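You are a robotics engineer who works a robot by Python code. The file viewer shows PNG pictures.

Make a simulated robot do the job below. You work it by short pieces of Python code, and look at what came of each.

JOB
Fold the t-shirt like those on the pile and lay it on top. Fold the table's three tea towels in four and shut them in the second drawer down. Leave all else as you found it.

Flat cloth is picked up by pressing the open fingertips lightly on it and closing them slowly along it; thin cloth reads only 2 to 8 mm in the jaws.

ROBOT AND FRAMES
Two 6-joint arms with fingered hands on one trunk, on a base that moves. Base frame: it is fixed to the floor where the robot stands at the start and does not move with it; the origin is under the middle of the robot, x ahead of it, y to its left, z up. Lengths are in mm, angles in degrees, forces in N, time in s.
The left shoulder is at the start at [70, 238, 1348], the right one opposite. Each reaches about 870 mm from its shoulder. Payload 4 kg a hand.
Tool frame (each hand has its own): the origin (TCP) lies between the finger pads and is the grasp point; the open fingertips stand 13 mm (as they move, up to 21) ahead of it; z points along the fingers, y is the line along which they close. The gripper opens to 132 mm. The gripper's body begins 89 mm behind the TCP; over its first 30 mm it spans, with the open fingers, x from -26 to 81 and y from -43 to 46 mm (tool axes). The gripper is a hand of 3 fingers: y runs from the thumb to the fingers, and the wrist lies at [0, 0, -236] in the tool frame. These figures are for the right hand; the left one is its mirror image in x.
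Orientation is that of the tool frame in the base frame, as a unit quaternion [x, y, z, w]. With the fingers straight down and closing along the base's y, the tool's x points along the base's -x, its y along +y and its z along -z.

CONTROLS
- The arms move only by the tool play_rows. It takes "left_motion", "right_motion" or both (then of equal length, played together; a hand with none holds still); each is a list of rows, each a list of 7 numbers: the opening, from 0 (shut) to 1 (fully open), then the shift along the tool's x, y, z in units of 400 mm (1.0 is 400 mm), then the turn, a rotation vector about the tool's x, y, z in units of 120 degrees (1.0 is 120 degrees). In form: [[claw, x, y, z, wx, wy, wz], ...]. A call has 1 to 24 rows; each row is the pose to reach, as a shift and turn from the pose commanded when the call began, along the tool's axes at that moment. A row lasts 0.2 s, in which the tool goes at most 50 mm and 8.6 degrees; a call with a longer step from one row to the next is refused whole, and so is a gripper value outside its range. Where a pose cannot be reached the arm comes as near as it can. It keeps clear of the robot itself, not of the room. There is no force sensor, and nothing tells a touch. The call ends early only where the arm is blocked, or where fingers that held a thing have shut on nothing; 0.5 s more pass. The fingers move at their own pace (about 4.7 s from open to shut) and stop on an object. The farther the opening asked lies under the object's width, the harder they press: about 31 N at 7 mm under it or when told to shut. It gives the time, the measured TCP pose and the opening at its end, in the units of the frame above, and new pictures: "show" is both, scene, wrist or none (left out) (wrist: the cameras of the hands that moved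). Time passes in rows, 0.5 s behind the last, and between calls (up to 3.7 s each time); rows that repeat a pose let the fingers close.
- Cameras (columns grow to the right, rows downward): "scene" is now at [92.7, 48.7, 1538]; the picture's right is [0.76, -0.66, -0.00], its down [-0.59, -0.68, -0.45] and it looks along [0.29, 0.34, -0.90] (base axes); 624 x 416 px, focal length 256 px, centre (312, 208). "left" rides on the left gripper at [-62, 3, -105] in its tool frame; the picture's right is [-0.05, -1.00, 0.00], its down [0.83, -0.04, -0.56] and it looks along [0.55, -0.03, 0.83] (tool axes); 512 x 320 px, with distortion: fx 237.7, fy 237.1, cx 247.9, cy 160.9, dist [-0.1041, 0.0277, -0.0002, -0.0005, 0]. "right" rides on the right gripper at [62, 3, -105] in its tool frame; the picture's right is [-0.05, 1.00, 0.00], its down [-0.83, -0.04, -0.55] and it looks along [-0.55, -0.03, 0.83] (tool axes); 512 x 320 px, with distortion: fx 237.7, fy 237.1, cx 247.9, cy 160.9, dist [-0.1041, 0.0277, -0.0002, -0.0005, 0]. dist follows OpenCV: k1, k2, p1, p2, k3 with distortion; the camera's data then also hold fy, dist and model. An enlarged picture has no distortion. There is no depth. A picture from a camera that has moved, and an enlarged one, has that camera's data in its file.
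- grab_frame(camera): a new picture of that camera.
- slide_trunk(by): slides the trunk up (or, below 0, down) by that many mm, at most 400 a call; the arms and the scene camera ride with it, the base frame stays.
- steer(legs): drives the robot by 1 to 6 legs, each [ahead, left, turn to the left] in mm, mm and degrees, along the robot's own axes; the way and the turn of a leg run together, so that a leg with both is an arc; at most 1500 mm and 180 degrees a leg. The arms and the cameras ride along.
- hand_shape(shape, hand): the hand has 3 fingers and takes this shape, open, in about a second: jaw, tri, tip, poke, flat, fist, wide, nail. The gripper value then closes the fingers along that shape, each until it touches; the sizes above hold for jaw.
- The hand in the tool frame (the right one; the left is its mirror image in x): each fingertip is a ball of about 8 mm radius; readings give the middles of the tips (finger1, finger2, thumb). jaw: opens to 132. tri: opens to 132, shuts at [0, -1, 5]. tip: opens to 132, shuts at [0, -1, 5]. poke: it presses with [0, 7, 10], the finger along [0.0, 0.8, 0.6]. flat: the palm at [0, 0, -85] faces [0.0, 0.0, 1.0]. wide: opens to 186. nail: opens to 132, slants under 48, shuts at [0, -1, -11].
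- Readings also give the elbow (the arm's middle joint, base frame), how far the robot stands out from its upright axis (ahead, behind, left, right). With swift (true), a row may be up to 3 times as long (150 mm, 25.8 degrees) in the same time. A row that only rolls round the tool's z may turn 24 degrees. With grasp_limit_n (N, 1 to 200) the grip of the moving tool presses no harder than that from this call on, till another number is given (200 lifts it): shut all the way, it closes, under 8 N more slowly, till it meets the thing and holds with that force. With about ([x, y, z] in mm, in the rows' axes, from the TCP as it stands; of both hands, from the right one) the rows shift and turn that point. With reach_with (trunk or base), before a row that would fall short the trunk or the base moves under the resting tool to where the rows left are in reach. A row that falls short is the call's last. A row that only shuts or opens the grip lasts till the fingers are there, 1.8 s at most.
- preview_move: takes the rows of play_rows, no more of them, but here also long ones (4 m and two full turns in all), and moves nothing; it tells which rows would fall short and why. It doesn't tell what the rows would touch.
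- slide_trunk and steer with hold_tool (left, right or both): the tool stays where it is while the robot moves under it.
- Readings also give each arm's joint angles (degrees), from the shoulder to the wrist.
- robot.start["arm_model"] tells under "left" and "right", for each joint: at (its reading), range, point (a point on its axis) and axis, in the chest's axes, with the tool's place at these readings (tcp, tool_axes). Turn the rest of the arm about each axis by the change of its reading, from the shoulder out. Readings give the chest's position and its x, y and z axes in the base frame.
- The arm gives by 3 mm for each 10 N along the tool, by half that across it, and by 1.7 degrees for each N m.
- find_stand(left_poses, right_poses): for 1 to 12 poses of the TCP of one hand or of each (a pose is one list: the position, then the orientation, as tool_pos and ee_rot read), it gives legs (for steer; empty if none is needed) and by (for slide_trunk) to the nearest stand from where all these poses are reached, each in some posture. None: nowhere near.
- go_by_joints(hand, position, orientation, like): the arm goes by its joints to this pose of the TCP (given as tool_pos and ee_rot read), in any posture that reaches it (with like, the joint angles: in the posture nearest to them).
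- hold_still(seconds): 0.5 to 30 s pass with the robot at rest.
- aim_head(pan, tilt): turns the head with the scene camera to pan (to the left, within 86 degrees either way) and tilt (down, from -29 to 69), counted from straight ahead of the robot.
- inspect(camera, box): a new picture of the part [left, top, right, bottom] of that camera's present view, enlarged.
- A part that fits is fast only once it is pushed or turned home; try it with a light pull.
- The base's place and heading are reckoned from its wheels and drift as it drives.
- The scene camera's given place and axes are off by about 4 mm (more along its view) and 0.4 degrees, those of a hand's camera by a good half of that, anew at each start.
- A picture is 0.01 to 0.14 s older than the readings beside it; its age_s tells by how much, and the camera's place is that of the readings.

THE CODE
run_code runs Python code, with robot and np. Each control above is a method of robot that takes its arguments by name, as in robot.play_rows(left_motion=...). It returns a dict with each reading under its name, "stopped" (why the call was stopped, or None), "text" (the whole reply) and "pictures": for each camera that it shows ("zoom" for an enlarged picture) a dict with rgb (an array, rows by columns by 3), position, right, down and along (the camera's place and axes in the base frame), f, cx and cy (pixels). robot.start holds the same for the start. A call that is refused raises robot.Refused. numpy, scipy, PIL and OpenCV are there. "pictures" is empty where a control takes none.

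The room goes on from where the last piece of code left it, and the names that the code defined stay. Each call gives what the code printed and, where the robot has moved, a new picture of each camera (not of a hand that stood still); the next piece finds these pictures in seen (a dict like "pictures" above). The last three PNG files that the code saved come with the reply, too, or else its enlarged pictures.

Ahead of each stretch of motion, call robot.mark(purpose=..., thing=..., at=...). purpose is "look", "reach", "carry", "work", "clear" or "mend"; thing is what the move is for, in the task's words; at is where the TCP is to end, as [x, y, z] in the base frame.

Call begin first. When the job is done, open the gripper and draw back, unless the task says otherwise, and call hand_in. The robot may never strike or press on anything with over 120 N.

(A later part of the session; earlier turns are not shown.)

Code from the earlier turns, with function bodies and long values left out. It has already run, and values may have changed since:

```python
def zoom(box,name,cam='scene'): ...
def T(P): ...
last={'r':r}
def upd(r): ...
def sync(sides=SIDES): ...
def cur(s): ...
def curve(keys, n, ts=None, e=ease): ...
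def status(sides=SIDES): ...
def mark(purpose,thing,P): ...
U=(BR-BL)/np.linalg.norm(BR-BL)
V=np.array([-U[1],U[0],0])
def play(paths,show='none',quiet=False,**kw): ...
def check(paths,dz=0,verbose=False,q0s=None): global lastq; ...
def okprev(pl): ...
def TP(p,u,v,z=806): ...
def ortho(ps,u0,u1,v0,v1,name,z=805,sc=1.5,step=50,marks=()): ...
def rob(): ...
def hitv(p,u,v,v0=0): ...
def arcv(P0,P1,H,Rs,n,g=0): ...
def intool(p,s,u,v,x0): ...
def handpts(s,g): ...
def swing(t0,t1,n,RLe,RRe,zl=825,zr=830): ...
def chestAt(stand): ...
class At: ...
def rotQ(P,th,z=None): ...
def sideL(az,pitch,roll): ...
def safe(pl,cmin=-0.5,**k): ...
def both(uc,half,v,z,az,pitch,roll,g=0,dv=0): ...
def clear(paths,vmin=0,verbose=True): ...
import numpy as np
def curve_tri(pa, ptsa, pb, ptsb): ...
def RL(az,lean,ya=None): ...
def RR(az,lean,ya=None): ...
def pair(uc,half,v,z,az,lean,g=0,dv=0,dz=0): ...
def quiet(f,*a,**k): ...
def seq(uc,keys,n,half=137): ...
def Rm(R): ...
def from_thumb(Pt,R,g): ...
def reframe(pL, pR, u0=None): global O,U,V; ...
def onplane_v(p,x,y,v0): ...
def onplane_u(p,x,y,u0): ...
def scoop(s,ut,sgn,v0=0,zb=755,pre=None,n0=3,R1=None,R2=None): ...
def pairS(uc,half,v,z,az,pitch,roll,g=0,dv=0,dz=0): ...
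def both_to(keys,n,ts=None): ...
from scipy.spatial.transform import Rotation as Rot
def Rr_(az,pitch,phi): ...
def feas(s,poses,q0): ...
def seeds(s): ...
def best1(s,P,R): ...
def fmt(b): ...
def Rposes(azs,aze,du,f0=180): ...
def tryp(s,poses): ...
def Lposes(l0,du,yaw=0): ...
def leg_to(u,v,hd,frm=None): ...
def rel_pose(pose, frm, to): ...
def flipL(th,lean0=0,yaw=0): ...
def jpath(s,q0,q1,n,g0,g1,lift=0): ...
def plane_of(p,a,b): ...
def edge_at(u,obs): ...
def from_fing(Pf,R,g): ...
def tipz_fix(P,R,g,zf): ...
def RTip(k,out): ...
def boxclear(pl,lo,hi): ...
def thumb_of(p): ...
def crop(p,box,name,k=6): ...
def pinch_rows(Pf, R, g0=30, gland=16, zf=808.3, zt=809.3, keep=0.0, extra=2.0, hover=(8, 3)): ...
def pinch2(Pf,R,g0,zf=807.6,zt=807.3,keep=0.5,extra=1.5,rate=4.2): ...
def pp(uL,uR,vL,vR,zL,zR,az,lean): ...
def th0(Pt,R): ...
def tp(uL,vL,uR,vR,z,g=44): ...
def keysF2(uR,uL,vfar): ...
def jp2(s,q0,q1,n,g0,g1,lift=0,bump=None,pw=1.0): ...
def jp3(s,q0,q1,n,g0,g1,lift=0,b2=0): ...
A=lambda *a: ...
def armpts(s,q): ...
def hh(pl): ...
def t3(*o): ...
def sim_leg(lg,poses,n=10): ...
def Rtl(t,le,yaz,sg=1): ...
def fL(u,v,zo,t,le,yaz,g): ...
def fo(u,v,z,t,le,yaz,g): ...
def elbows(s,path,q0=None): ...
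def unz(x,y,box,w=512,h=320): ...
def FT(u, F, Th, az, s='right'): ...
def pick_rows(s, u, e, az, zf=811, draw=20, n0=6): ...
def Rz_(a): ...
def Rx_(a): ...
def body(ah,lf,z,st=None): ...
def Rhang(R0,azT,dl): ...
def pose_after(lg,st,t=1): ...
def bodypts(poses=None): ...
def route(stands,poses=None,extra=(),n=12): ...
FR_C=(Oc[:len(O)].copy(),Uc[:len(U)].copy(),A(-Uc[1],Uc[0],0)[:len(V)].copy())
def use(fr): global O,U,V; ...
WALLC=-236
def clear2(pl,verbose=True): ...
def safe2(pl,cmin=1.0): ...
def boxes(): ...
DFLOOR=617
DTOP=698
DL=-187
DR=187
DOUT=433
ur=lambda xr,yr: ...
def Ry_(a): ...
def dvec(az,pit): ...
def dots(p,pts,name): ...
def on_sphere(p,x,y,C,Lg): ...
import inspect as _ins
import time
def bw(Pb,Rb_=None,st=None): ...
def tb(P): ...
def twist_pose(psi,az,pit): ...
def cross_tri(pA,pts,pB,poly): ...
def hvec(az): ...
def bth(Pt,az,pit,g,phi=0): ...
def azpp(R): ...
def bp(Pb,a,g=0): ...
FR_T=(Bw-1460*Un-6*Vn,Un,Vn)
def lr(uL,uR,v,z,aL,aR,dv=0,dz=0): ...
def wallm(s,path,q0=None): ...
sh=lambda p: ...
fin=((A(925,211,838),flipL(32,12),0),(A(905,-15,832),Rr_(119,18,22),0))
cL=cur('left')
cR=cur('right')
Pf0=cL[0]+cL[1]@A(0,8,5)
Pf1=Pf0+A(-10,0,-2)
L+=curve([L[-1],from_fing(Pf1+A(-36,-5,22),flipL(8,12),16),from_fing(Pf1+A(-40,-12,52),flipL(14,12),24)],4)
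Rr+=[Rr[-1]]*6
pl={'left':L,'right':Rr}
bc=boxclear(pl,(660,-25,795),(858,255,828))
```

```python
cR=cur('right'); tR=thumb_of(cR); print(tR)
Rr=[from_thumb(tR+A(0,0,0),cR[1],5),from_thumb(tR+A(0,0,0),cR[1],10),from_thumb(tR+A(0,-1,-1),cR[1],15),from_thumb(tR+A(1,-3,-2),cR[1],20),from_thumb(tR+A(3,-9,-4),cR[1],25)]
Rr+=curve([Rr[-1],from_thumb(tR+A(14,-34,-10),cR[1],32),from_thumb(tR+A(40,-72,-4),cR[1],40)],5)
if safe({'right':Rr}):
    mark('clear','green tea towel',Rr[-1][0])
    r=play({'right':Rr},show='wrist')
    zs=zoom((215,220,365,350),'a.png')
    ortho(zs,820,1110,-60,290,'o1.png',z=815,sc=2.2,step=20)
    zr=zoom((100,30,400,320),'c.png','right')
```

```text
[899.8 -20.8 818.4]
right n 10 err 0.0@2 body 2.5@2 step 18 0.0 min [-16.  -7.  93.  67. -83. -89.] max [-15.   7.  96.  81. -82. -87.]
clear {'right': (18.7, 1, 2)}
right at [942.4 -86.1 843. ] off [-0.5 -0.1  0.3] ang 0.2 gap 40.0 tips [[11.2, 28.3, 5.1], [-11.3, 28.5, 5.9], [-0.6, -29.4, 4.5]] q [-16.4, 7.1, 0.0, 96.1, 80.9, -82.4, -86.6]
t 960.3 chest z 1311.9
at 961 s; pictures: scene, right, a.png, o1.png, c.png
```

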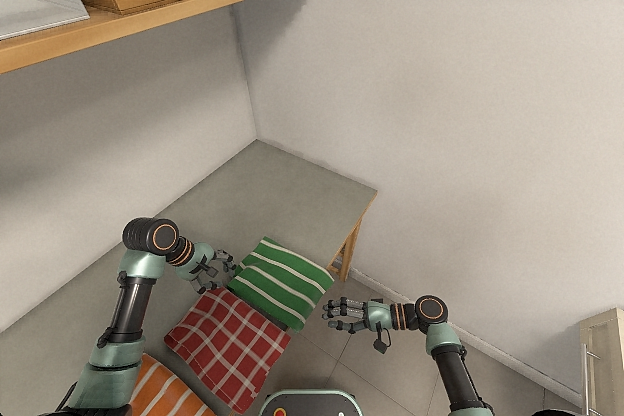

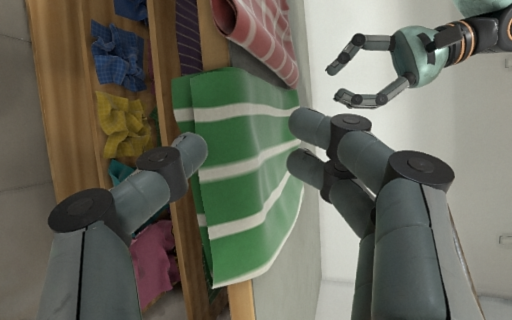

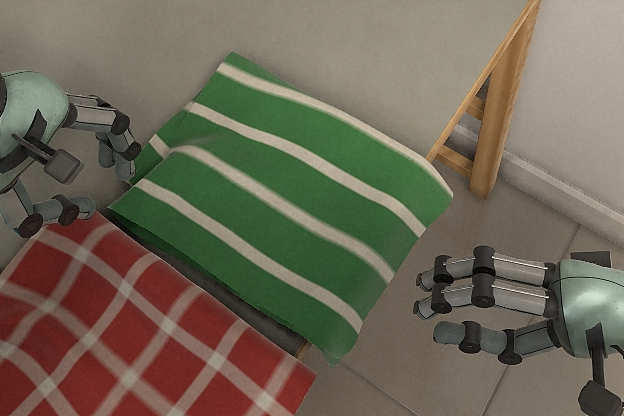

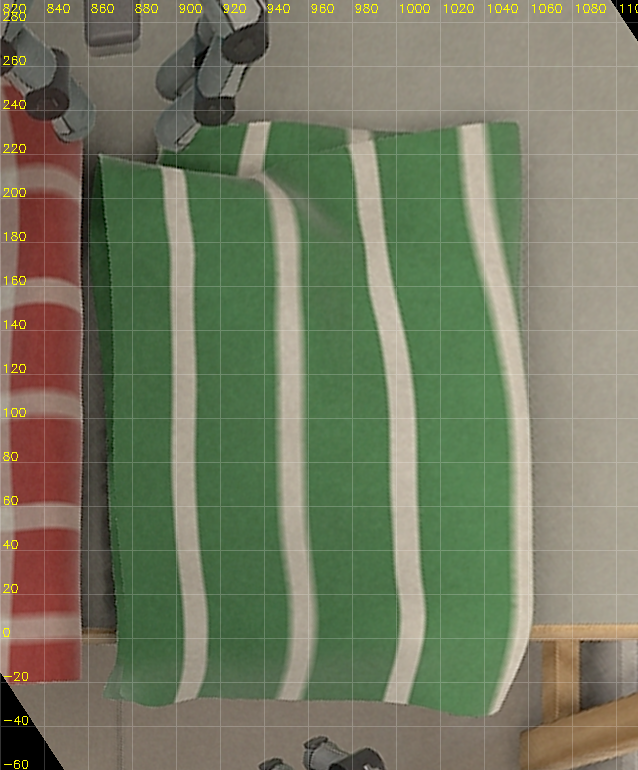

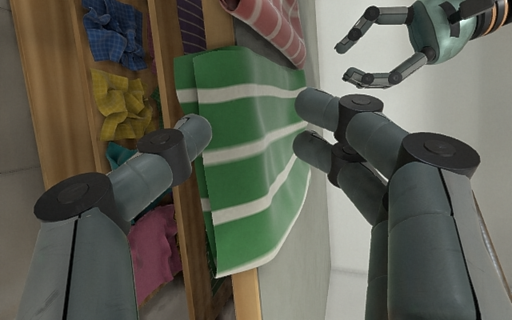

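```python
for vS in (-380,-420,-460):
  for cz in (1312,1250):
    with At((965,vS,0,cz)):
        o=[]
        for az,pit in ((58,10),(58,22),(52,15)):
            ps_=[from_thumb(A(892,-50,735),Rr_(az,pit,0),84),from_thumb(A(892,-2,738),Rr_(az,pit,0),84),from_thumb(A(892,-15,800),Rr_(az,pit,0),0)]
            w,qs=feas('left',ps_,[-25,0,0,100,90,-30,-90]); o.append((az,pit,round(w,1),qs[-1].round().astype(int).tolist() if qs else None))
        print(vS,cz,o)
cL=cur('left');cR=cur('right')
S3=(965,-430,0)
lg=route([S3],n=24); sm=sim_leg(lg[0],[cL,cR],20)
pp_={'left':[a for a,b in sm],'right':[b for a,b in sm]}
print(lg,boxclear(pp_,(440,-36,740),(1065,270,835)),pp_['left'][-1][0].round(),pp_['right'][-1][0].round())
```

```text
-380 1312 [(58, 10, np.float64(2.0), [-35, -7, 0, 95, 110, -37, -129]), (58, 22, np.float64(-1.9), [-38, -10, 0, 106, 75, -32, -97]), (52, 15, np.float64(4.0), [-35, -4, 0, 99, 94, -38, -112])]
-380 1250 [(58, 10, np.float64(-0.4), [-41, -9, 0, 110, 95, -36, -113]), (58, 22, np.float64(-6.0), [-43, -14, 0, 120, 61, -38, -84]), (52, 15, np.float64(2.2), [-40, -6, 0, 114, 81, -39, -97])]
-420 1312 [(58, 10, np.float64(2.3), [-30, -7, 0, 92, 107, -35, -124]), (58, 22, np.float64(-1.4), [-31, -10, 0, 103, 69, -32, -90]), (52, 15, np.float64(4.2), [-28, -4, 0, 96, 90, -37, -107])]
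-420 1250 [(58, 10, np.float64(0.0), [-35, -9, 0, 107, 90, -35, -106]), (58, 22, np.float64(-5.1), [-35, -13, 0, 116, 55, -39, -77]), (52, 15, np.float64(2.6), [-33, -5, 0, 111, 76, -39, -91])]
-460 1312 [(58, 10, np.float64(2.6), [-23, -6, 0, 89, 103, -34, -120]), (58, 22, np.float64(-0.8), [-25, -9, 0, 99, 65, -32, -85]), (52, 15, np.float64(4.5), [-22, -4, 0, 92, 87, -37, -103])]
-460 1250 [(58, 10, np.float64(0.6), [-28, -8, 0, 104, 86, -34, -100]), (58, 22, np.float64(-4.0), [-28, -12, 0, 113, 51, -39, -71]), (52, 15, np.float64(3.0), [-26, -5, 0, 107, 73, -39, -86])]
{'wall': 158, 'counter': 446, 'table': 36, 'shelf': 76}
[[-27.513497158744833, -404.7072720925253, 56.8020329055384]] {'left': 36.2, 'right': 36.7} [737.  -9. 888.] [1019.  -99.  843.]
at 961 s; pictures: none, as the robot has not moved
```

```python
mark('reach','green tea towel, hem corners',(1035,-15,810))
r=upd(robot.steer(legs=lg)); sync(); print(r['stopped'],rob()); status()
zs=zoom((255,215,375,310),'a.png')
```

```text
None (np.float64(960.4792448153611), np.float64(-426.4194962233517), np.float64(-0.7020329055384025))
left at [735.4  -3.2 888.5] off [0. 0. 0.] ang 0.0 gap 22.4 tips [[-12.2, 19.3, 5.3], [12.1, 20.3, 4.4], [0.4, -20.3, 4.7]] q [0.7, 17.2, 0.0, 115.5, 36.4, -106.8, -20.3]
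right at [1014.5  -96.7  843. ] off [0. 0. 0.] ang 0.0 gap 40.0 tips [[11.2, 28.3, 5.1], [-11.3, 28.5, 5.9], [-0.6, -29.4, 4.5]] q [-16.4, 7.1, 0.0, 96.0, 81.0, -82.5, -86.6]
t 964.2 chest z 1311.9
at 964 s; pictures: scene, right, left, a.png
```

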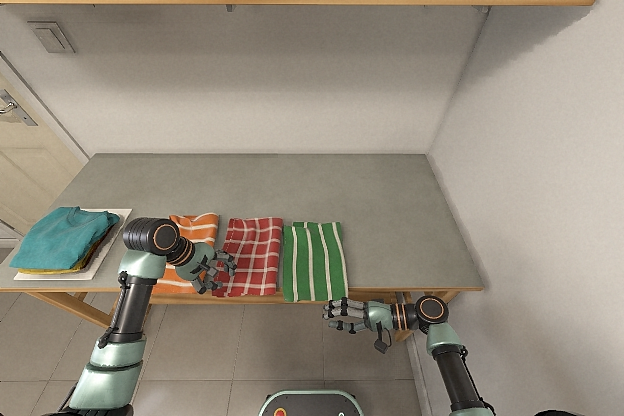

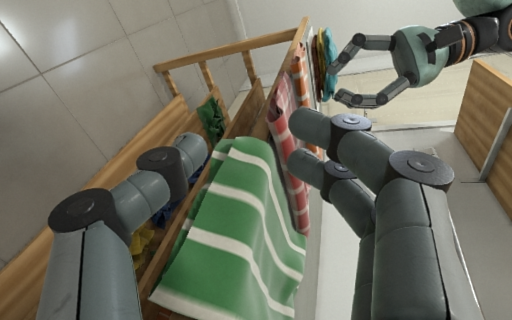

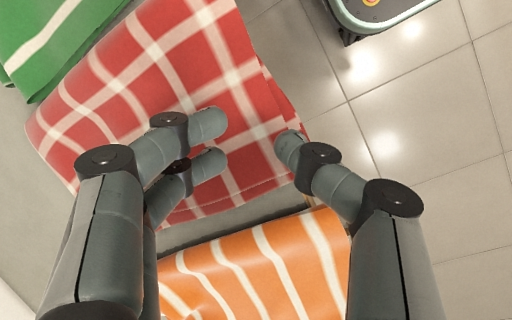

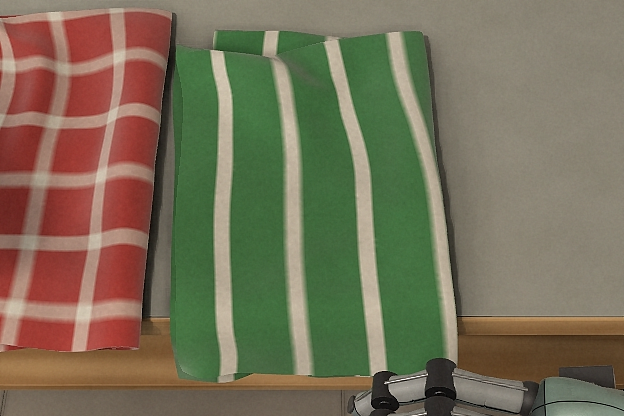

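```python
ps=seen['scene']
print('edge',TP(zs,160,317,802),TP(zs,560,316,802),TP(ps,484,287,802),'towel sides',TP(zs,171,310,812),TP(zs,457,310,815))
aLp=Rr_(52,15,0); aRp=Rr_(128,15,0)
pL=from_thumb(A(866,-72,742),aLp,84); pR=from_thumb(A(1062,-72,742),aRp,84)
qLc=np.array(last['r']['left_joint angles']);qRc=np.array(last['r']['right_joint angles'])
ql=feas('left',[pL],[-30,0,0,100,90,-35,-105]); qr=feas('right',[pR],[-30,0,0,100,90,-35,-105]); print(ql[0],ql[1][0].round(),qr[0],qr[1][0].round())
n=14
pl={'left':jp3('left',qLc,ql[1][0],n,24,84,lift=20),'right':jp3('right',qRc,qr[1][0],n,40,84)}
print(check(pl),boxclear(pl,(440,-36,745),(1065,270,835)),hh(pl)); clear(pl)
print([p[0].round() for p in pl['left'][::2]])
```

```text
edge [872.9   5.3 802. ] [1138.     1.9  802. ] [1464.4   -2.5  802. ] towel sides [881.    5.7 812. ] [1068.2    1.6  815. ]
7.8355789093332024 [ -34.   -1.    0.   96.  102.  -37. -118.] 8.688576535079296 [ -33.   -0.    0.   95.  101.  -38. -116.]
left n 14 err 0.0@0 body 7.8@13 step 27 8.1 min [ -34.   -1.   96.   41. -103. -118.] max [ -1.  16. 115. 102. -37. -26.]
right n 14 err 0.0@11 body 8.7@13 step 9 3.7 min [ -33.   -0.   95.   82.  -80. -116.] max [-17.   7.  96. 101. -38. -88.]
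True {'left': 0.6, 'right': 0.6} 80.0
clear {'left': (43.8, 10, 2), 'right': (49.3, 13, 1)}
[array([760.,  -9., 882.]), array([811., -22., 874.]), array([858., -33., 874.]), array([890., -40., 875.]), array([903., -42., 867.]), array([898., -46., 846.]), array([882., -56., 812.])]
at 964 s; pictures: none, as the robot has not moved
```

```python
pL=from_thumb(A(868,-80,742),aLp,84); pR=from_thumb(A(1076,-80,742),aRp,84)
ql=feas('left',[pL],[-30,0,0,100,90,-35,-105]); qr=feas('right',[pR],[-30,0,0,100,90,-35,-105])
n=15
pl={'left':jp3('left',qLc,ql[1][0],n,24,84,lift=25),'right':jp3('right',qRc,qr[1][0],n,40,84)}
bc=boxclear(pl,(440,-36,745),(1070,270,832)); print(bc)
if safe(pl) and min(bc.values())>2:
    r=play(pl,show='wrist')
    zs=zoom((265,265,365,320),'a.png')
    zl=zoom((140,0,400,200),'b.png','left'); zr=zoom((110,0,370,200),'c.png','right')
```

```text
{'left': 9.0, 'right': 9.0}
left n 15 err 0.0@1 body 7.4@14 step 25 7.7 min [ -35.   -2.   96.   40. -103. -119.] max [ -1.  16. 115. 103. -37. -25.]
right n 15 err 0.0@12 body 11.2@14 step 10 3.5 min [ -34.    2.   96.   82.  -80. -117.] max [-17.   7.  96. 104. -38. -88.]
clear {'left': (50.4, 10, 2), 'right': (55.6, 14, 1)}
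left at [873.8 -72.8 792.5] off [ 0.  -0.2  0.2] ang 0.3 gap 82.8 tips [[-12.1, 50.0, 5.5], [12.1, 49.7, 5.4], [-0.9, -51.3, 5.0]] q [-35.3, -2.0, 0.0, 96.2, 102.4, -37.0, -119.0]
right at [1069.6  -72.6  793.6] off [-0.7  0.1  1.3] ang 0.2 gap 81.6 tips [[11.8, 49.8, 4.7], [-12.0, 49.6, 5.1], [-0.1, -50.9, 4.3]] q [-34.2, 2.1, 0.0, 96.0, 104.0, -38.1, -116.6]
t 968.3 chest z 1311.9
at 968 s; pictures: scene, right, left, a.png, b.png, c.png
```

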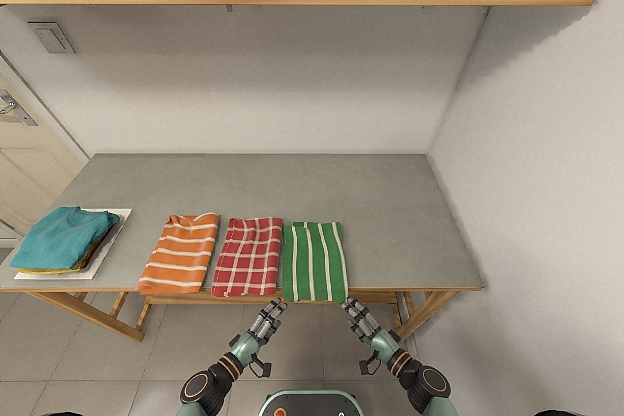

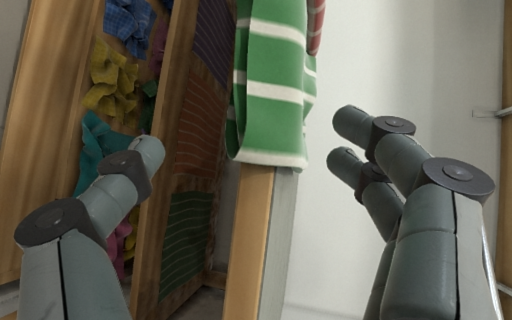

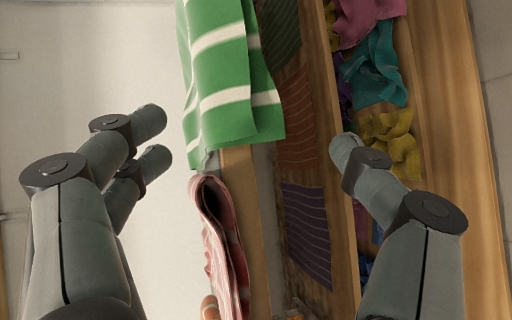

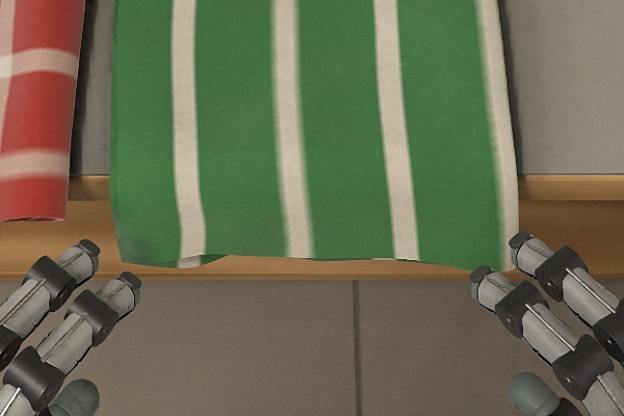

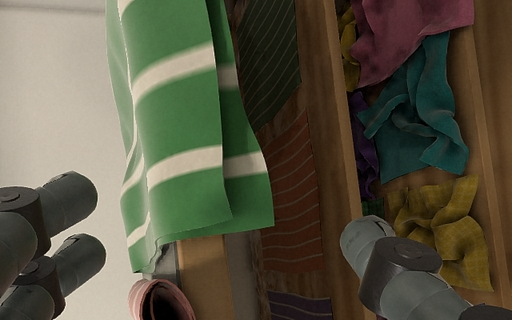

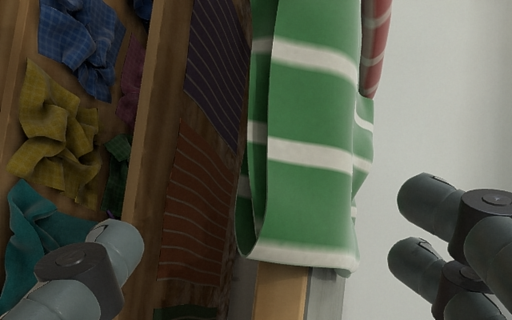

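```python
print('L top corner',t3((zl,233,218),(zs,121,262)),[onplane_v(zl,233,218,v).round() for v in (-20,-30)])
print('L 3rd corner',[onplane_v(zl,274,226,v).round() for v in (-12,-20,-28)],'stripe',t3((zl,265,162),(zs,188,268)))
print('L table edge',t3((zl,176,243),(zs,111,176)),[onplane_v(zl,176,243,v).round() for v in (0,5)],[onplane_v(zl,222,236,v).round() for v in (0,5)])
print('R crease tip',[onplane_v(zr,238,255,v).round() for v in (-25,-35)],[onplane_v(zr,250,255,v).round() for v in (-25,-35)],t3((zr,250,256),(zs,515,268)))
print('R mid hem',[onplane_v(zr,247,135,v).round() for v in (-15,-25)],'top',t3((zr,267,149),(zs,407,260)))
print('R table edge',[onplane_v(zr,312,267,v).round() for v in (0,5)],[onplane_v(zr,257,262,v).round() for v in (0,5)],'top of crease',[onplane_v(zr,358,262,v).round() for v in (0,10)])
print('cams',T(zl['position']),T(zr['position']),'scene edge',TP(zs,100,176,802),TP(zs,560,175,802))
```

```text
L top corner (array([886.5, -25.8, 773. ]), array([2.7, 2.7])) [array([890., -20., 771.]), array([888., -30., 774.])]
L 3rd corner [array([885., -12., 745.]), array([884., -20., 749.]), array([883., -28., 752.])] stripe (array([915.9, -21.1, 750.6]), array([2.1, 2.1]))
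L table edge (array([881.3,   5.9, 797.8]), array([1.7, 1.7])) [array([882.,   0., 798.]), array([883.,   5., 798.])] [array([884.,   0., 772.]), array([884.,   5., 771.])]
R crease tip [array([1073.,  -25.,  767.]), array([1073.,  -35.,  771.])] [array([1072.,  -25.,  773.]), array([1073.,  -35.,  776.])] (array([1070.2,  -30.6,  774.4]), array([2.6, 2.6]))
R mid hem [array([1008.,  -15.,  760.]), array([1012.,  -25.,  764.])] top (array([1018.4,  -26.4,  775.4]), array([1.1, 1.1]))
R table edge [array([1073.,    0.,  801.]), array([1073.,    5.,  800.])] [array([1074.,    0.,  770.]), array([1074.,    5.,  768.])] top of crease [array([1068.,    0.,  824.]), array([1068.,   10.,  824.])]
cams [ 861.6 -190.3  823.1] [1082.2 -189.6  824.8] scene edge [874.9   4.6 802. ] [1089.1    1.8  802. ]
at 968 s; pictures: none, as the robot has not moved
```

```python
def ft(u,v,z,R,g): return from_thumb(A(u,v,z),R,g)
L=curve([cur('left'),ft(888,-42,735,aLp,90),ft(905,-3,735,aLp,90)],7)
Rr=curve([cur('right'),ft(1062,-42,745,aRp,86),ft(1048,-5,746,aRp,84)],7)
L+=[ft(905,v,z,aLp,g) for v,z,g in ((-3,744,82),(-3,753,74),(-5,761,66),(-10,769,58),(-11,778,50),(-11,787,42),(-11,796,34))]
Rr+=[ft(1048,v,z,aRp,g) for v,z,g in ((-5,751,79),(-6,757,73),(-9,763,67),(-13,771,59),(-16,779,51),(-17,787,43),(-17,796,35))]
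pl={'left':L,'right':Rr}
sh=lambda p:[(P-A(0,3,0),R,g) for P,R,g in p]
print(clear({s:sh(p) for s,p in pl.items()},verbose=False),hh(pl))
if check(pl) and okprev(pl):
    r=play(pl,show='wrist')
    zs=zoom((265,255,365,320),'a.png')
    zl=zoom((140,30,400,200),'b.png','left'); zr=zoom((120,30,380,200),'c.png','right')
```

```text
{'left': (3.6, 9, 2), 'right': (5.6, 9, 2)} 73.8
left n 14 err 0.0@3 body 1.4@13 step 15 0.0 min [ -34.   -8.   88.   84.  -37. -118.] max [ -23.   -2.   98.  101.  -36. -103.]
right n 14 err 0.0@4 body 6.3@6 step 14 0.0 min [ -33.   -3.   90.   87.  -38. -116.] max [ -23.    2.   99.  103.  -37. -102.]
left at [906.5  -8.5 821.7] off [-0.3  0.2 -0.4] ang 0.3 gap 32.4 tips [[-12.7, 24.0, 5.0], [12.5, 24.9, 4.6], [0.0, -25.9, 4.8]] q [-27.9, -8.0, 0.0, 98.3, 83.6, -36.6, -103.2]
right at [1045.4  -14.6  823.2] off [-0.8  0.   0.6] ang 0.2 gap 34.8 tips [[11.9, 25.4, 4.6], [-12.4, 25.9, 6.6], [-0.2, -27.2, 4.1]] q [-27.9, -2.5, 0.0, 99.0, 87.2, -37.7, -101.2]
t 972.2 chest z 1311.9
at 972 s; pictures: scene, right, left, a.png, b.png, c.png
```

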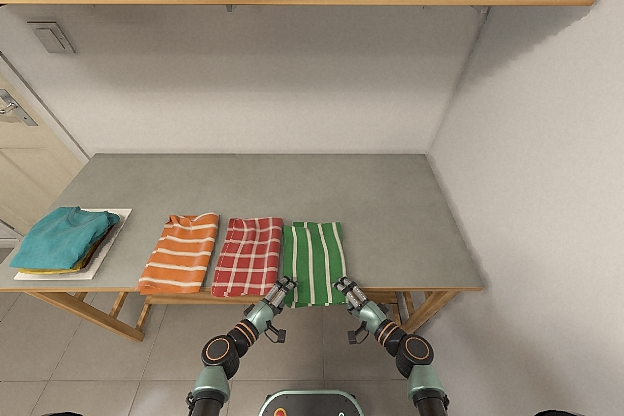

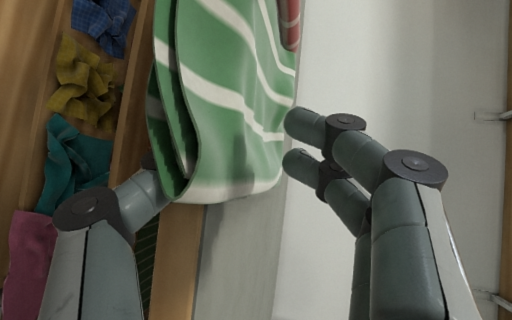

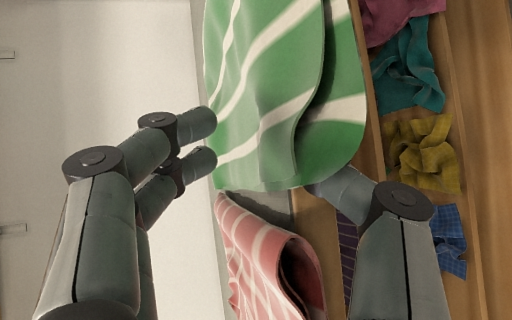

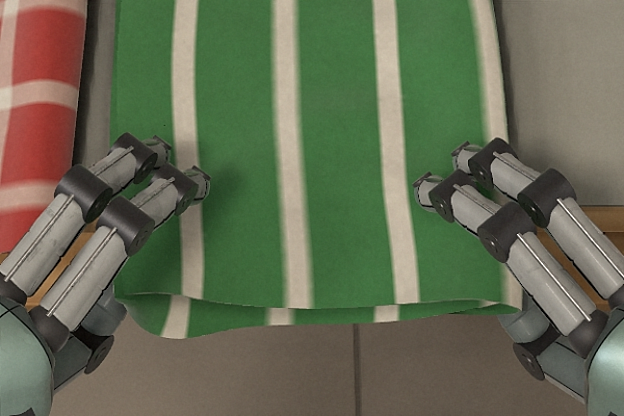

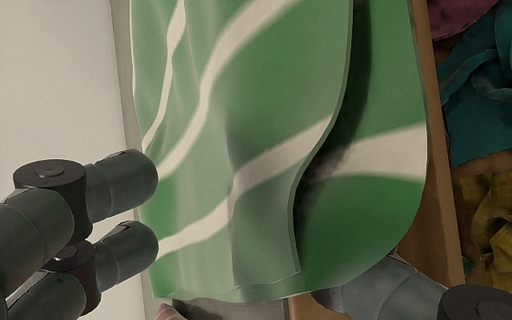

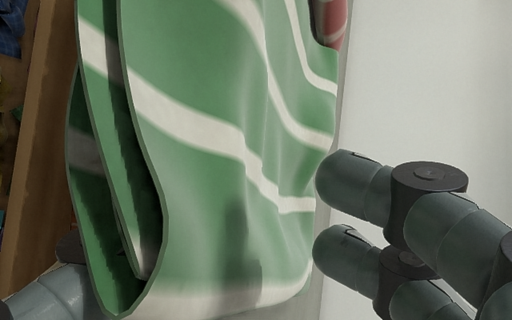

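```python
L=[ft(905,v,z,aLp,g) for v,z,g in ((-11,800,28),(-11,804,21),(-11,806,14),(-11,807,7),(-11,807,0),(-11,807,0),(-11,807,0),(-11,807,0))]
Rr=[ft(1048,v,z,aRp,g) for v,z,g in ((-17,800,28),(-17,804,21),(-17,806,14),(-17,807,7),(-17,807,0),(-17,807,0),(-17,807,0),(-17,807,0))]
pl={'left':L,'right':Rr}
if check(pl):
    r=play(pl,show='none',grasp_limit_n=18)
    cL=cur('left');cR=cur('right')
    Rx=lambda d: Rot.from_rotvec([np.radians(d),0,0]).as_matrix()
    pl=both_to([((cL[0]+A(0,4,52),Rx(-16)@cL[1],0),(cR[0]+A(0,4,52),Rx(-16)@cR[1],0))],6)
    if check(pl):
        mark('carry','green tea towel',(1045,30,1090))
        r=play(pl,show='wrist')
        zs=zoom((265,245,365,320),'a.png')
        zl=zoom((140,20,420,240),'b.png','left'); zr=zoom((100,20,380,240),'c.png','right')
```

```text
left n 8 err 0.0@0 body 1.4@0 step 3 0.0 min [ -28.   -8.   97.   84.  -37. -105.] max [ -28.   -7.   99.   86.  -37. -103.]
right n 8 err 0.0@1 body 6.7@0 step 3 0.0 min [ -28.   -2.   98.   87.  -38. -104.] max [ -28.   -2.   99.   90.  -38. -102.]
left at [903.5 -12.  816.2] off [-0.5  0.2 -0.5] ang 0.2 gap 0.0 tips [[-12.2, 5.9, 6.8], [11.9, 7.1, 6.2], [-0.4, -12.9, 6.2]] q [-28.0, -7.4, 0.0, 97.3, 85.7, -36.4, -105.0]
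right at [1048.1  -17.8  817.3] off [-0.8  0.4  0.6] ang 0.2 gap 0.0 tips [[12.2, 5.7, 6.6], [-11.8, 6.8, 6.9], [-0.5, -11.1, 4.8]] q [-27.9, -1.9, 0.0, 97.9, 89.4, -37.6, -103.2]
t 974.5 chest z 1311.9
left n 6 err 0.0@0 body -1.4@5 step 11 3.3 min [-29. -11. 100.  47. -50. -98.] max [-28.  -8. 116.  80. -37. -58.]
right n 6 err 0.0@5 body 6.1@5 step 11 3.3 min [-29.  -3. 100.  52. -49. -97.] max [-28.  -2. 116.  84. -38. -55.]
at 975 s; pictures: scene, right, left
```

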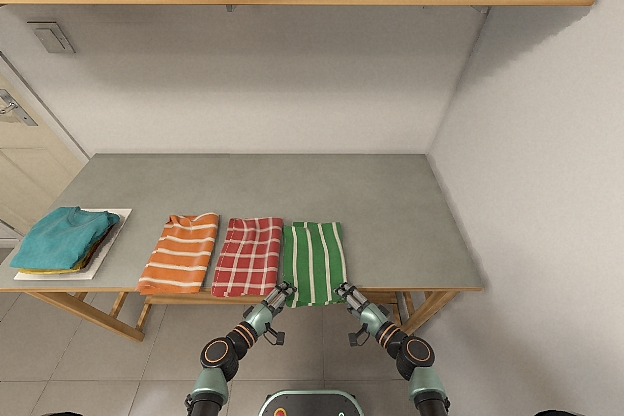

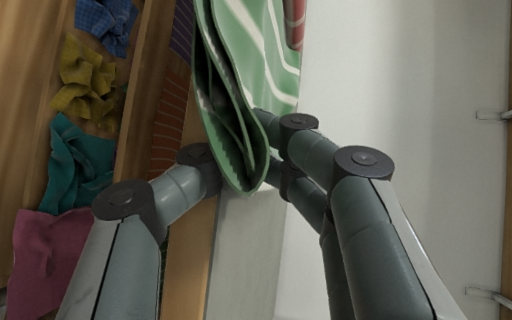

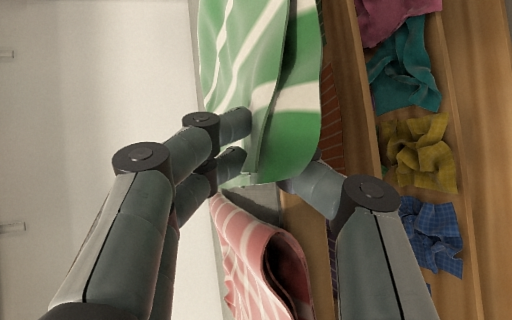

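```python
Rx=lambda d: Rot.from_rotvec([np.radians(d),0,0]).as_matrix()
print([azpp(Rx(-b)@aLp) for b in (30,45,55,65)])
cL=cur('left');cR=cur('right'); print(cL[0],cR[0])
def two(uc,v,z,b,half=72.5,dv=-2,inl=0,inr=0):
    RLb_=Rx(-b)@Rot.from_rotvec([0,0,np.radians(inl)]).as_matrix()@aLp; RRb_=Rx(-b)@Rot.from_rotvec([0,0,np.radians(-inr)]).as_matrix()@aRp
    return ((A(uc-half,v-dv,z),RLb_,0),(A(uc+half,v+dv,z),RRb_,0))
pl=both_to([two(970,-12,880,14)],6)
if safe(pl):
    mark('carry','green tea towel',(1033,-26,1020))
    r=play(pl,show='wrist')
    zs=zoom((265,225,365,320),'a.png')
    zl=zoom((140,20,420,240),'b.png','left'); zr=zoom((100,20,380,240),'c.png','right')
```

```text
[(np.float64(41.7), np.float64(37.2), np.float64(-22.7)), (np.float64(30.9), np.float64(46.2), np.float64(-38.9)), (np.float64(20.7), np.float64(50.5), np.float64(-52.5)), (np.float64(8.3), np.float64(53.1), np.float64(-68.2))]
[904.1 -12.2 816.7] [1048.9  -18.2  816.7]
left n 6 err 0.0@0 body -0.0@5 step 13 2.9 min [-30.  -9. 100.  49. -49. -98.] max [-28.  -7. 118.  80. -37. -59.]
right n 6 err 0.0@0 body 4.1@5 step 13 2.9 min [-29.  -5. 101.  52. -50. -97.] max [-28.  -2. 118.  84. -38. -58.]
clear {'left': (9.0, 0, 2), 'right': (13.2, 0, 2)}
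left hand would fall short: row 6 (row 6: the arm would meet the robot's body; short by 9.0 mm and 2.0 degrees; the last pose is in reach with the trunk moved by 50.0 mm; with reach_with the robot looks for a place from which the rows are in reach)
left fingertips at the last pose, as now bent (base frame): [[-854.0, -114.0, 884.0], [-867.0, -135.0, 882.0], [-851.0, -127.0, 868.0]]
right fingertips at the last pose, as now bent (base frame): [[-867.0, 1.0, 884.0], [-885.0, 17.0, 882.0], [-868.0, 14.0, 869.0]]
at 975 s; pictures: scene
```

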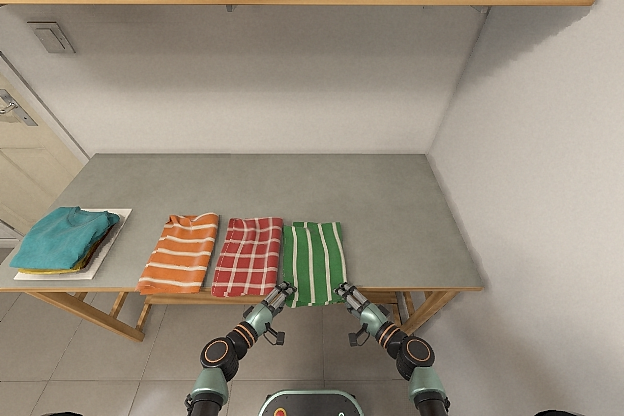

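```python
for inl in (-6,-10,-14):
  for b,v,z in ((50,75,1110),(45,100,1110),(55,100,1110)):
    ks=[two(966,-5,880,14,inl=inl*0.5,inr=inl*0.5),two(961,v*0.55,1010,b*0.75,dv=0,inl=inl,inr=inl),two(961,v,z,b,dv=0,inl=inl,inr=inl)]
    pl=both_to(ks,18); w=[feas(s,pl[s],last['r'][s+'_joint angles']) for s in pl]
    print(inl,b,v,z,[round(x[0],1) for x in w],w[0][1][-1].round())
```

```text
-6 50 75 1110 [np.float64(0.0), -13.1] [  25.   -1.    0.  119.   47. -115.   11.]
-6 45 100 1110 [np.float64(2.2), np.float64(3.7)] [  26.   -0.    0.  117.   45. -110.    6.]
-6 55 100 1110 [-12.6, -11.5] [  28.   -0.    0.  112.   47. -115.   11.]
-10 50 75 1110 [np.float64(2.4), np.float64(1.8)] [  25.    3.    0.  118.   53. -112.   11.]
-10 45 100 1110 [np.float64(2.4), np.float64(6.3)] [  26.    3.    0.  115.   51. -107.    5.]
-10 55 100 1110 [np.float64(1.9), np.float64(0.8)] [  30.    2.    0.  109.   54. -113.   12.]
-14 50 75 1110 [np.float64(2.5), np.float64(4.7)] [  25.    5.    0.  116.   59. -109.   10.]
-14 45 100 1110 [np.float64(2.5), np.float64(7.3)] [  26.    5.    0.  113.   57. -105.    4.]
-14 55 100 1110 [np.float64(2.6), np.float64(3.2)] [  30.    4.    0.  107.   59. -110.   11.]
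at 975 s; pictures: none, as the robot has not moved
```

```python
pl=both_to([two(965,-5,882,13,inl=-5,inr=-5)],6)
if safe(pl):
    mark('carry','green tea towel',(1033,100,1110))
    r=play(pl,show='wrist')
    zs=zoom((265,225,365,320),'a.png')
    zl=zoom((140,20,420,240),'b.png','left'); zr=zoom((100,20,380,240),'c.png','right')
```

```text
left n 6 err 0.0@5 body 2.3@0 step 14 2.8 min [-28.  -7. 100.  56. -51. -98.] max [-26.  -3. 115.  81. -38. -60.]
right n 6 err 0.0@5 body 7.1@5 step 14 2.8 min [-28.  -2. 100.  57. -52. -97.] max [-25.  -2. 115.  84. -38. -60.]
clear {'left': (8.7, 0, 2), 'right': (12.7, 0, 2)}
left at [891.8  -2.9 881.1] off [-0.7  0.1 -0.9] ang 0.4 gap 0.0 tips [[-11.2, 6.0, 5.9], [11.9, 7.1, 6.2], [-0.6, -12.3, 5.2]] q [-26.2, -3.4, 0.0, 115.6, 55.6, -50.9, -59.9]
right at [1037.4   -7.8  882.6] off [-0.1 -0.8  0.6] ang 0.3 gap 0.0 tips [[12.1, 5.8, 5.3], [-11.8, 6.8, 6.9], [0.1, -9.9, 5.2]] q [-25.8, -1.9, 0.0, 115.8, 56.8, -52.4, -60.1]
t 977.6 chest z 1311.9
at 978 s; pictures: scene, right, left, a.png, b.png, c.png
```

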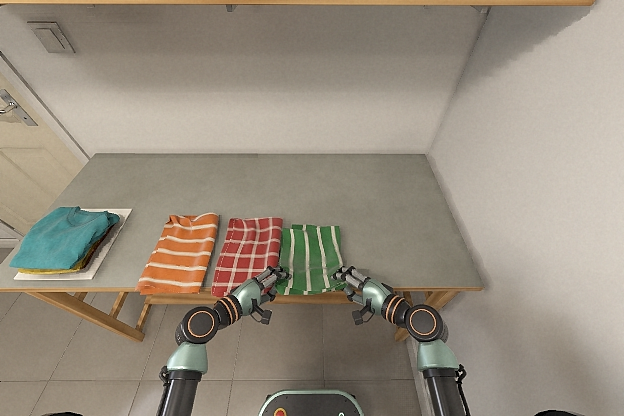

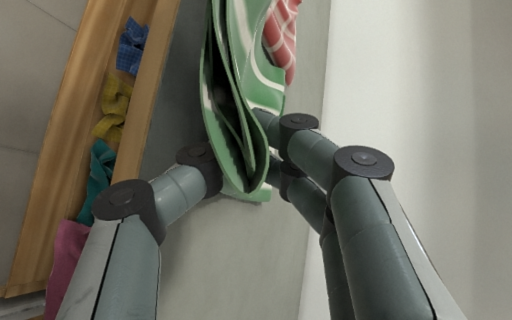

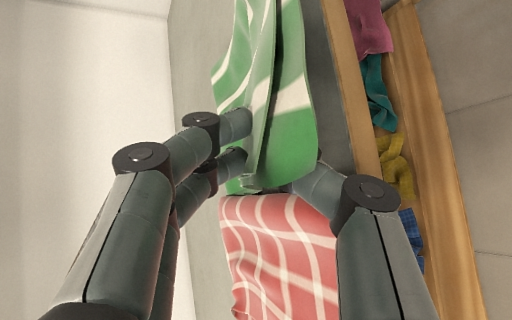

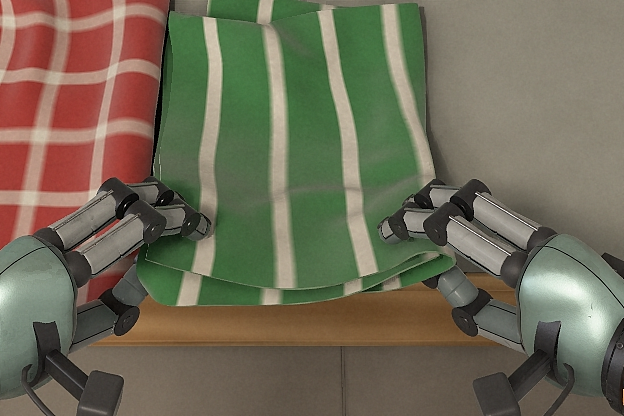

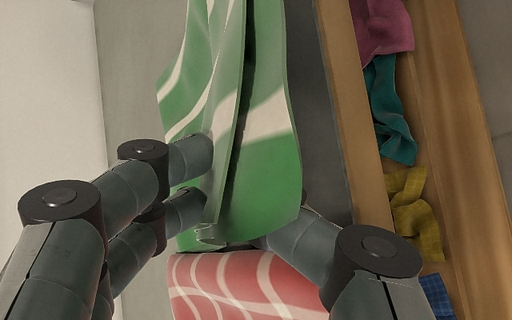

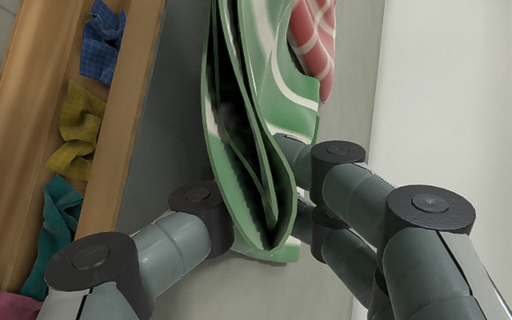

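```python
ks=[two(963,55,1010,32,dv=-1,inl=-8,inr=-8),two(961,100,1110,43,dv=0,inl=-8,inr=-8)]
pl=both_to(ks,13)
if safe(pl):
    r=play(pl,show='wrist')
    zs=zoom((255,150,375,280),'a.png')
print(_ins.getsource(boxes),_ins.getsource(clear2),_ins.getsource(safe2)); print(DOUT,DFLOOR,DTOP,DL,DR,WALLC)
print(FR_C, T(FR_C[0]), np.degrees(np.arctan2(FR_C[1]@V,FR_C[1]@U)))
```

```text
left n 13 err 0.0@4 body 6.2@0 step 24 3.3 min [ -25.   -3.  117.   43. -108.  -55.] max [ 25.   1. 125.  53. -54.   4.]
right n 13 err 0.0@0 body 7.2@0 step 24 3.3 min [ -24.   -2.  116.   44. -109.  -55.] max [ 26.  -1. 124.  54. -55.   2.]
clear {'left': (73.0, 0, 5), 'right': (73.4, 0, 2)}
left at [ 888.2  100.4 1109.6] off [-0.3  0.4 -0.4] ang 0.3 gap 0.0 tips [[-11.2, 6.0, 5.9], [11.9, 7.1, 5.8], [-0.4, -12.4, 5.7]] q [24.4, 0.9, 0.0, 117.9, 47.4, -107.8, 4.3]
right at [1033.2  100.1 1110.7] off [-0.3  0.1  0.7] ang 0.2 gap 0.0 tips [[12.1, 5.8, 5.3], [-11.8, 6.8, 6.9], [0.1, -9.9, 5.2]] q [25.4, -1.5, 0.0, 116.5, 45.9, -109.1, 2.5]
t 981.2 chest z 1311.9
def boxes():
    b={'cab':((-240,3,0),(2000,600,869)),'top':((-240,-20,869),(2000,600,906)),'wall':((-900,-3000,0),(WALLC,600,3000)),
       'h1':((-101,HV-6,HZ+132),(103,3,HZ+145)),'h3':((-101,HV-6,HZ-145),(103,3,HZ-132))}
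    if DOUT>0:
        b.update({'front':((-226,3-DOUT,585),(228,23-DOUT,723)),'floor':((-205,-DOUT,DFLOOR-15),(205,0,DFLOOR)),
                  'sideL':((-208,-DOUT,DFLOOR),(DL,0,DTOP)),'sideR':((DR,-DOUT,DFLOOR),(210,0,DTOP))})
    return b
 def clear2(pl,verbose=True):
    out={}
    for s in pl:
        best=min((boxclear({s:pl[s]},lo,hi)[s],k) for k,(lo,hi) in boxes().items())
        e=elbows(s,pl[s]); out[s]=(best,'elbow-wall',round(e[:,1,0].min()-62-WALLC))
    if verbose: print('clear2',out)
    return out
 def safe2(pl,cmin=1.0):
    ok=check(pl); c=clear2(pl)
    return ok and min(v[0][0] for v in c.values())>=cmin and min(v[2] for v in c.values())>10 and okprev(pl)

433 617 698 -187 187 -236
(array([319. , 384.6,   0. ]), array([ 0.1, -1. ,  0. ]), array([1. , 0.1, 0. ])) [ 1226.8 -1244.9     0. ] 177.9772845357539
at 982 s; pictures: scene, right, left, a.png
```

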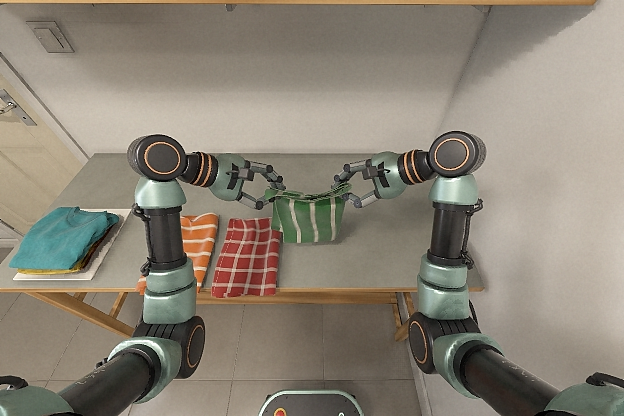

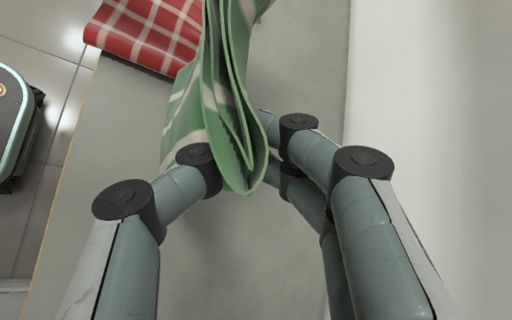

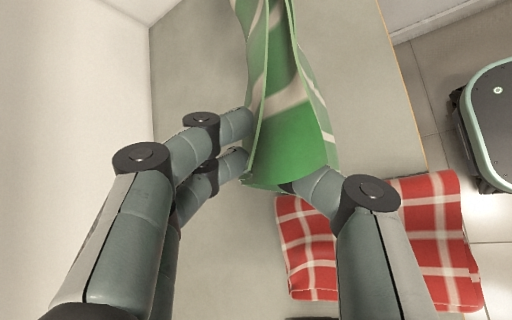

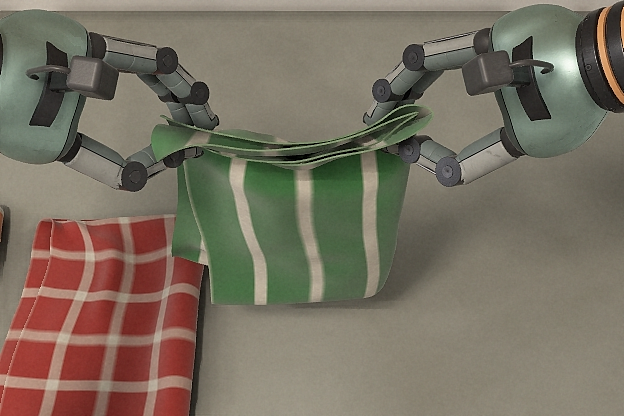

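```python
carry={s:cur(s) for s in ('left','right')}; st_c=tuple(float(x) for x in rob())
carry_b={s:(Rz_(st_c[2]).T@(carry[s][0]-A(st_c[0],st_c[1],0)),Rz_(st_c[2]).T@carry[s][1]) for s in carry}
qC={s:np.array(last['r'][s+'_joint angles']) for s in carry}
use(FR_C)
def laykeys(c,inl,inr,zf=652):
    return [two(c,-135,1000,44,dv=0,inl=inl-4,inr=inr),two(c,-88,868,48,dv=0,inl=inl,inr=inr),two(c,-200,748,45,dv=0,inl=inl,inr=inr),two(c,-318,zf,42,dv=0,inl=inl,inr=inr)]
def evalstand(S,c,inl,inr,cz=1312):
    with At((*S,cz)):
        ks=laykeys(c,inl,inr); o={}
        for i,s in enumerate(('left','right')):
            p0=bw(carry_b[s][0],carry_b[s][1],st=S)+(0,)
            path=curve([p0]+[k[i] for k in ks],12)
            w,qs=feas(s,path,qC[s])
            if len(qs)<12: return None
            e=elbows(s,[p0]+path,qC[s]) if s=='left' else None
            bc=min((boxclear({s:[p0]+path},lo,hi)[s],k) for k,(lo,hi) in boxes().items() if k!='floor')
            o[s]=(round(w,1),bc)+((round(min(e[:,1,0].min(),e[:,2,0].min())-62-WALLC),) if s=='left' else ())
        return o
t0=time.time()
for c,inl,inr in ((0,14,-8),(25,10,-6)):
    for S in ((110,-690,0),(130,-690,4),(150,-690,8),(180,-690,12),(150,-740,6),(200,-670,16)):
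        print(c,inl,inr,S,evalstand(S,c,inl,inr))
use(FR_T); print(time.time()-t0)
```

```text
0 14 -8 (110, -690, 0) {'left': (np.float64(10.7), (-7.9, 'wall'), -38), 'right': (np.float64(-13.1), (10.8, 'front'))}
0 14 -8 (130, -690, 4) {'left': (np.float64(10.3), (-7.0, 'wall'), -11), 'right': (np.float64(-11.2), (10.8, 'front'))}
0 14 -8 (150, -690, 8) {'left': (np.float64(9.9), (-5.8, 'wall'), -10), 'right': (np.float64(-9.1), (10.8, 'front'))}
0 14 -8 (180, -690, 12) {'left': (np.float64(9.7), (-5.1, 'wall'), -9), 'right': (np.float64(-8.9), (10.8, 'front'))}
0 14 -8 (150, -740, 6) {'left': (np.float64(10.4), (-6.6, 'wall'), -11), 'right': (np.float64(-5.7), (10.8, 'front'))}
0 14 -8 (200, -670, 16) {'left': (np.float64(8.6), (-3.9, 'wall'), -8), 'right': (np.float64(-9.6), (10.8, 'front'))}
25 10 -6 (110, -690, 0) {'left': (np.float64(10.8), (4.2, 'front'), -16), 'right': (np.float64(-9.7), (-5.8, 'sideR'))}
25 10 -6 (130, -690, 4) {'left': (np.float64(10.4), (4.2, 'front'), 3), 'right': (np.float64(-7.8), (-5.8, 'sideR'))}
25 10 -6 (150, -690, 8) {'left': (np.float64(9.4), (4.2, 'front'), 4), 'right': (np.float64(-5.7), (-5.8, 'sideR'))}
25 10 -6 (180, -690, 12) {'left': (np.float64(8.8), (4.2, 'front'), 4), 'right': (np.float64(-5.7), (-5.8, 'sideR'))}
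25 10 -6 (150, -740, 6) {'left': (np.float64(10.4), (4.2, 'front'), 2), 'right': (np.float64(-3.1), (-5.8, 'sideR'))}
25 10 -6 (200, -670, 16) {'left': (np.float64(7.2), (4.2, 'front'), 5), 'right': (np.float64(-6.0), (-5.8, 'sideR'))}
3.7619893550872803
at 982 s; pictures: none, as the robot has not moved
```

```python
use(FR_C)
def evalkeys(S,c,inl,inr,cz,zf=652):
    with At((*S,cz)):
        ks=laykeys(c,inl,inr,zf); o={}
        for i,s in enumerate(('left','right')):
            path=[k[i] for k in ks]; q=qC[s]; ws=[]
            for p in path:
                w,qs=feas(s,[p],q)
                if not qs: return None
                q=qs[0]; ws.append(round(float(w),1))
            o[s]=ws
            if s=='left':
                e=elbows(s,path,qC[s]); o['wall']=(np.minimum(e[:,1,0],np.minimum(e[:,0,0],e[:,2,0]))-62-WALLC).round().tolist()
        return o
for cz in (1312,1380):
  for S in ((110,-740,4),(110,-740,8),(130,-740,10),(100,-780,4),(130,-780,8),(160,-760,14)):
    print(cz,S,evalkeys(S,0,18,-8,cz))
use(FR_T)
```

```text
1312 (110, -740, 4) {'left': [11.9, 10.6, 8.3, 9.5], 'wall': [9.0, 23.0, 23.0, 23.0], 'right': [-1.7, 5.7, 0.0, -0.7]}
1312 (110, -740, 8) {'left': [6.4, 7.0, 4.2, 6.5], 'wall': [9.0, 23.0, 23.0, 23.0], 'right': [3.2, 8.8, 3.5, 1.7]}
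1312 (130, -740, 10) {'left': [7.3, 7.8, 4.8, 7.5], 'wall': [9.0, 23.0, 23.0, 23.0], 'right': [2.5, 8.5, 2.9, 0.7]}
1312 (100, -780, 4) {'left': [11.8, 12.2, 6.9, 7.9], 'wall': [9.0, 23.0, 23.0, 23.0], 'right': [4.1, 11.2, 2.5, 1.3]}
1312 (130, -780, 8) {'left': [11.5, 12.4, 6.5, 8.5], 'wall': [9.0, 23.0, 23.0, 23.0], 'right': [4.6, 11.3, 2.7, 0.8]}
1312 (160, -760, 14) {'left': [8.2, 10.0, 4.3, 7.7], 'wall': [9.0, 23.0, 23.0, 23.0], 'right': [5.4, 11.0, 3.9, 0.6]}
1380 (110, -740, 4) None
1380 (110, -740, 8) {'left': [5.4, 8.3, 5.1, 7.1], 'wall': [9.0, 23.0, 23.0, 23.0], 'right': [3.2, 10.4, 4.6, 3.4]}
1380 (130, -740, 10) {'left': [6.4, 9.2, 5.6, 7.9], 'wall': [9.0, 23.0, 23.0, 23.0], 'right': [2.8, 10.0, 4.1, 2.6]}
1380 (100, -780, 4) None
1380 (130, -780, 8) None
1380 (160, -760, 14) None
at 982 s; pictures: none, as the robot has not moved
```

```python
lg=route([(935,-430,93),(1005,-480,189)],n=24); print(lg)
mark('carry','green tea towel',(1160,-1000,1110))
r=upd(robot.steer(legs=lg)); sync(); print(r['stopped'],rob()); status()
use(FR_C); sync(); print(rob())
zs=zoom((170,170,400,370),'a.png')
```

```text
{'wall': 93, 'counter': 128, 'table': 148, 'shelf': 254}
[[17.996776183002233, 22.80681480200915, 93.7020329055384], [-5.856545314203178, 96.7982658365033, 96.0]]
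None (np.float64(998.3839090207367), np.float64(-481.4882390043315), np.float64(-173.00203290553839))
left at [1143.9 -994.2 1109.4] off [0. 0. 0.] ang 0.0 gap 0.0 tips [[-11.2, 6.0, 5.9], [11.9, 7.1, 5.8], [0.2, -11.1, 5.3]] q [24.4, 0.9, 0.0, 117.9, 47.4, -107.7, 4.2]
right at [ 1000.2 -1013.3  1109.8] off [0. 0. 0.] ang 0.0 gap 0.0 tips [[12.1, 5.8, 5.3], [-11.8, 6.8, 6.9], [0.4, -10.7, 4.7]] q [25.3, -1.6, 0.0, 116.4, 45.8, -109.1, 2.5]
t 991.2 chest z 1311.9
(np.float64(255.26612293979125), np.float64(-754.8394409168168), np.float64(9.020682558707676))
at 992 s; pictures: scene, right, left, a.png
```

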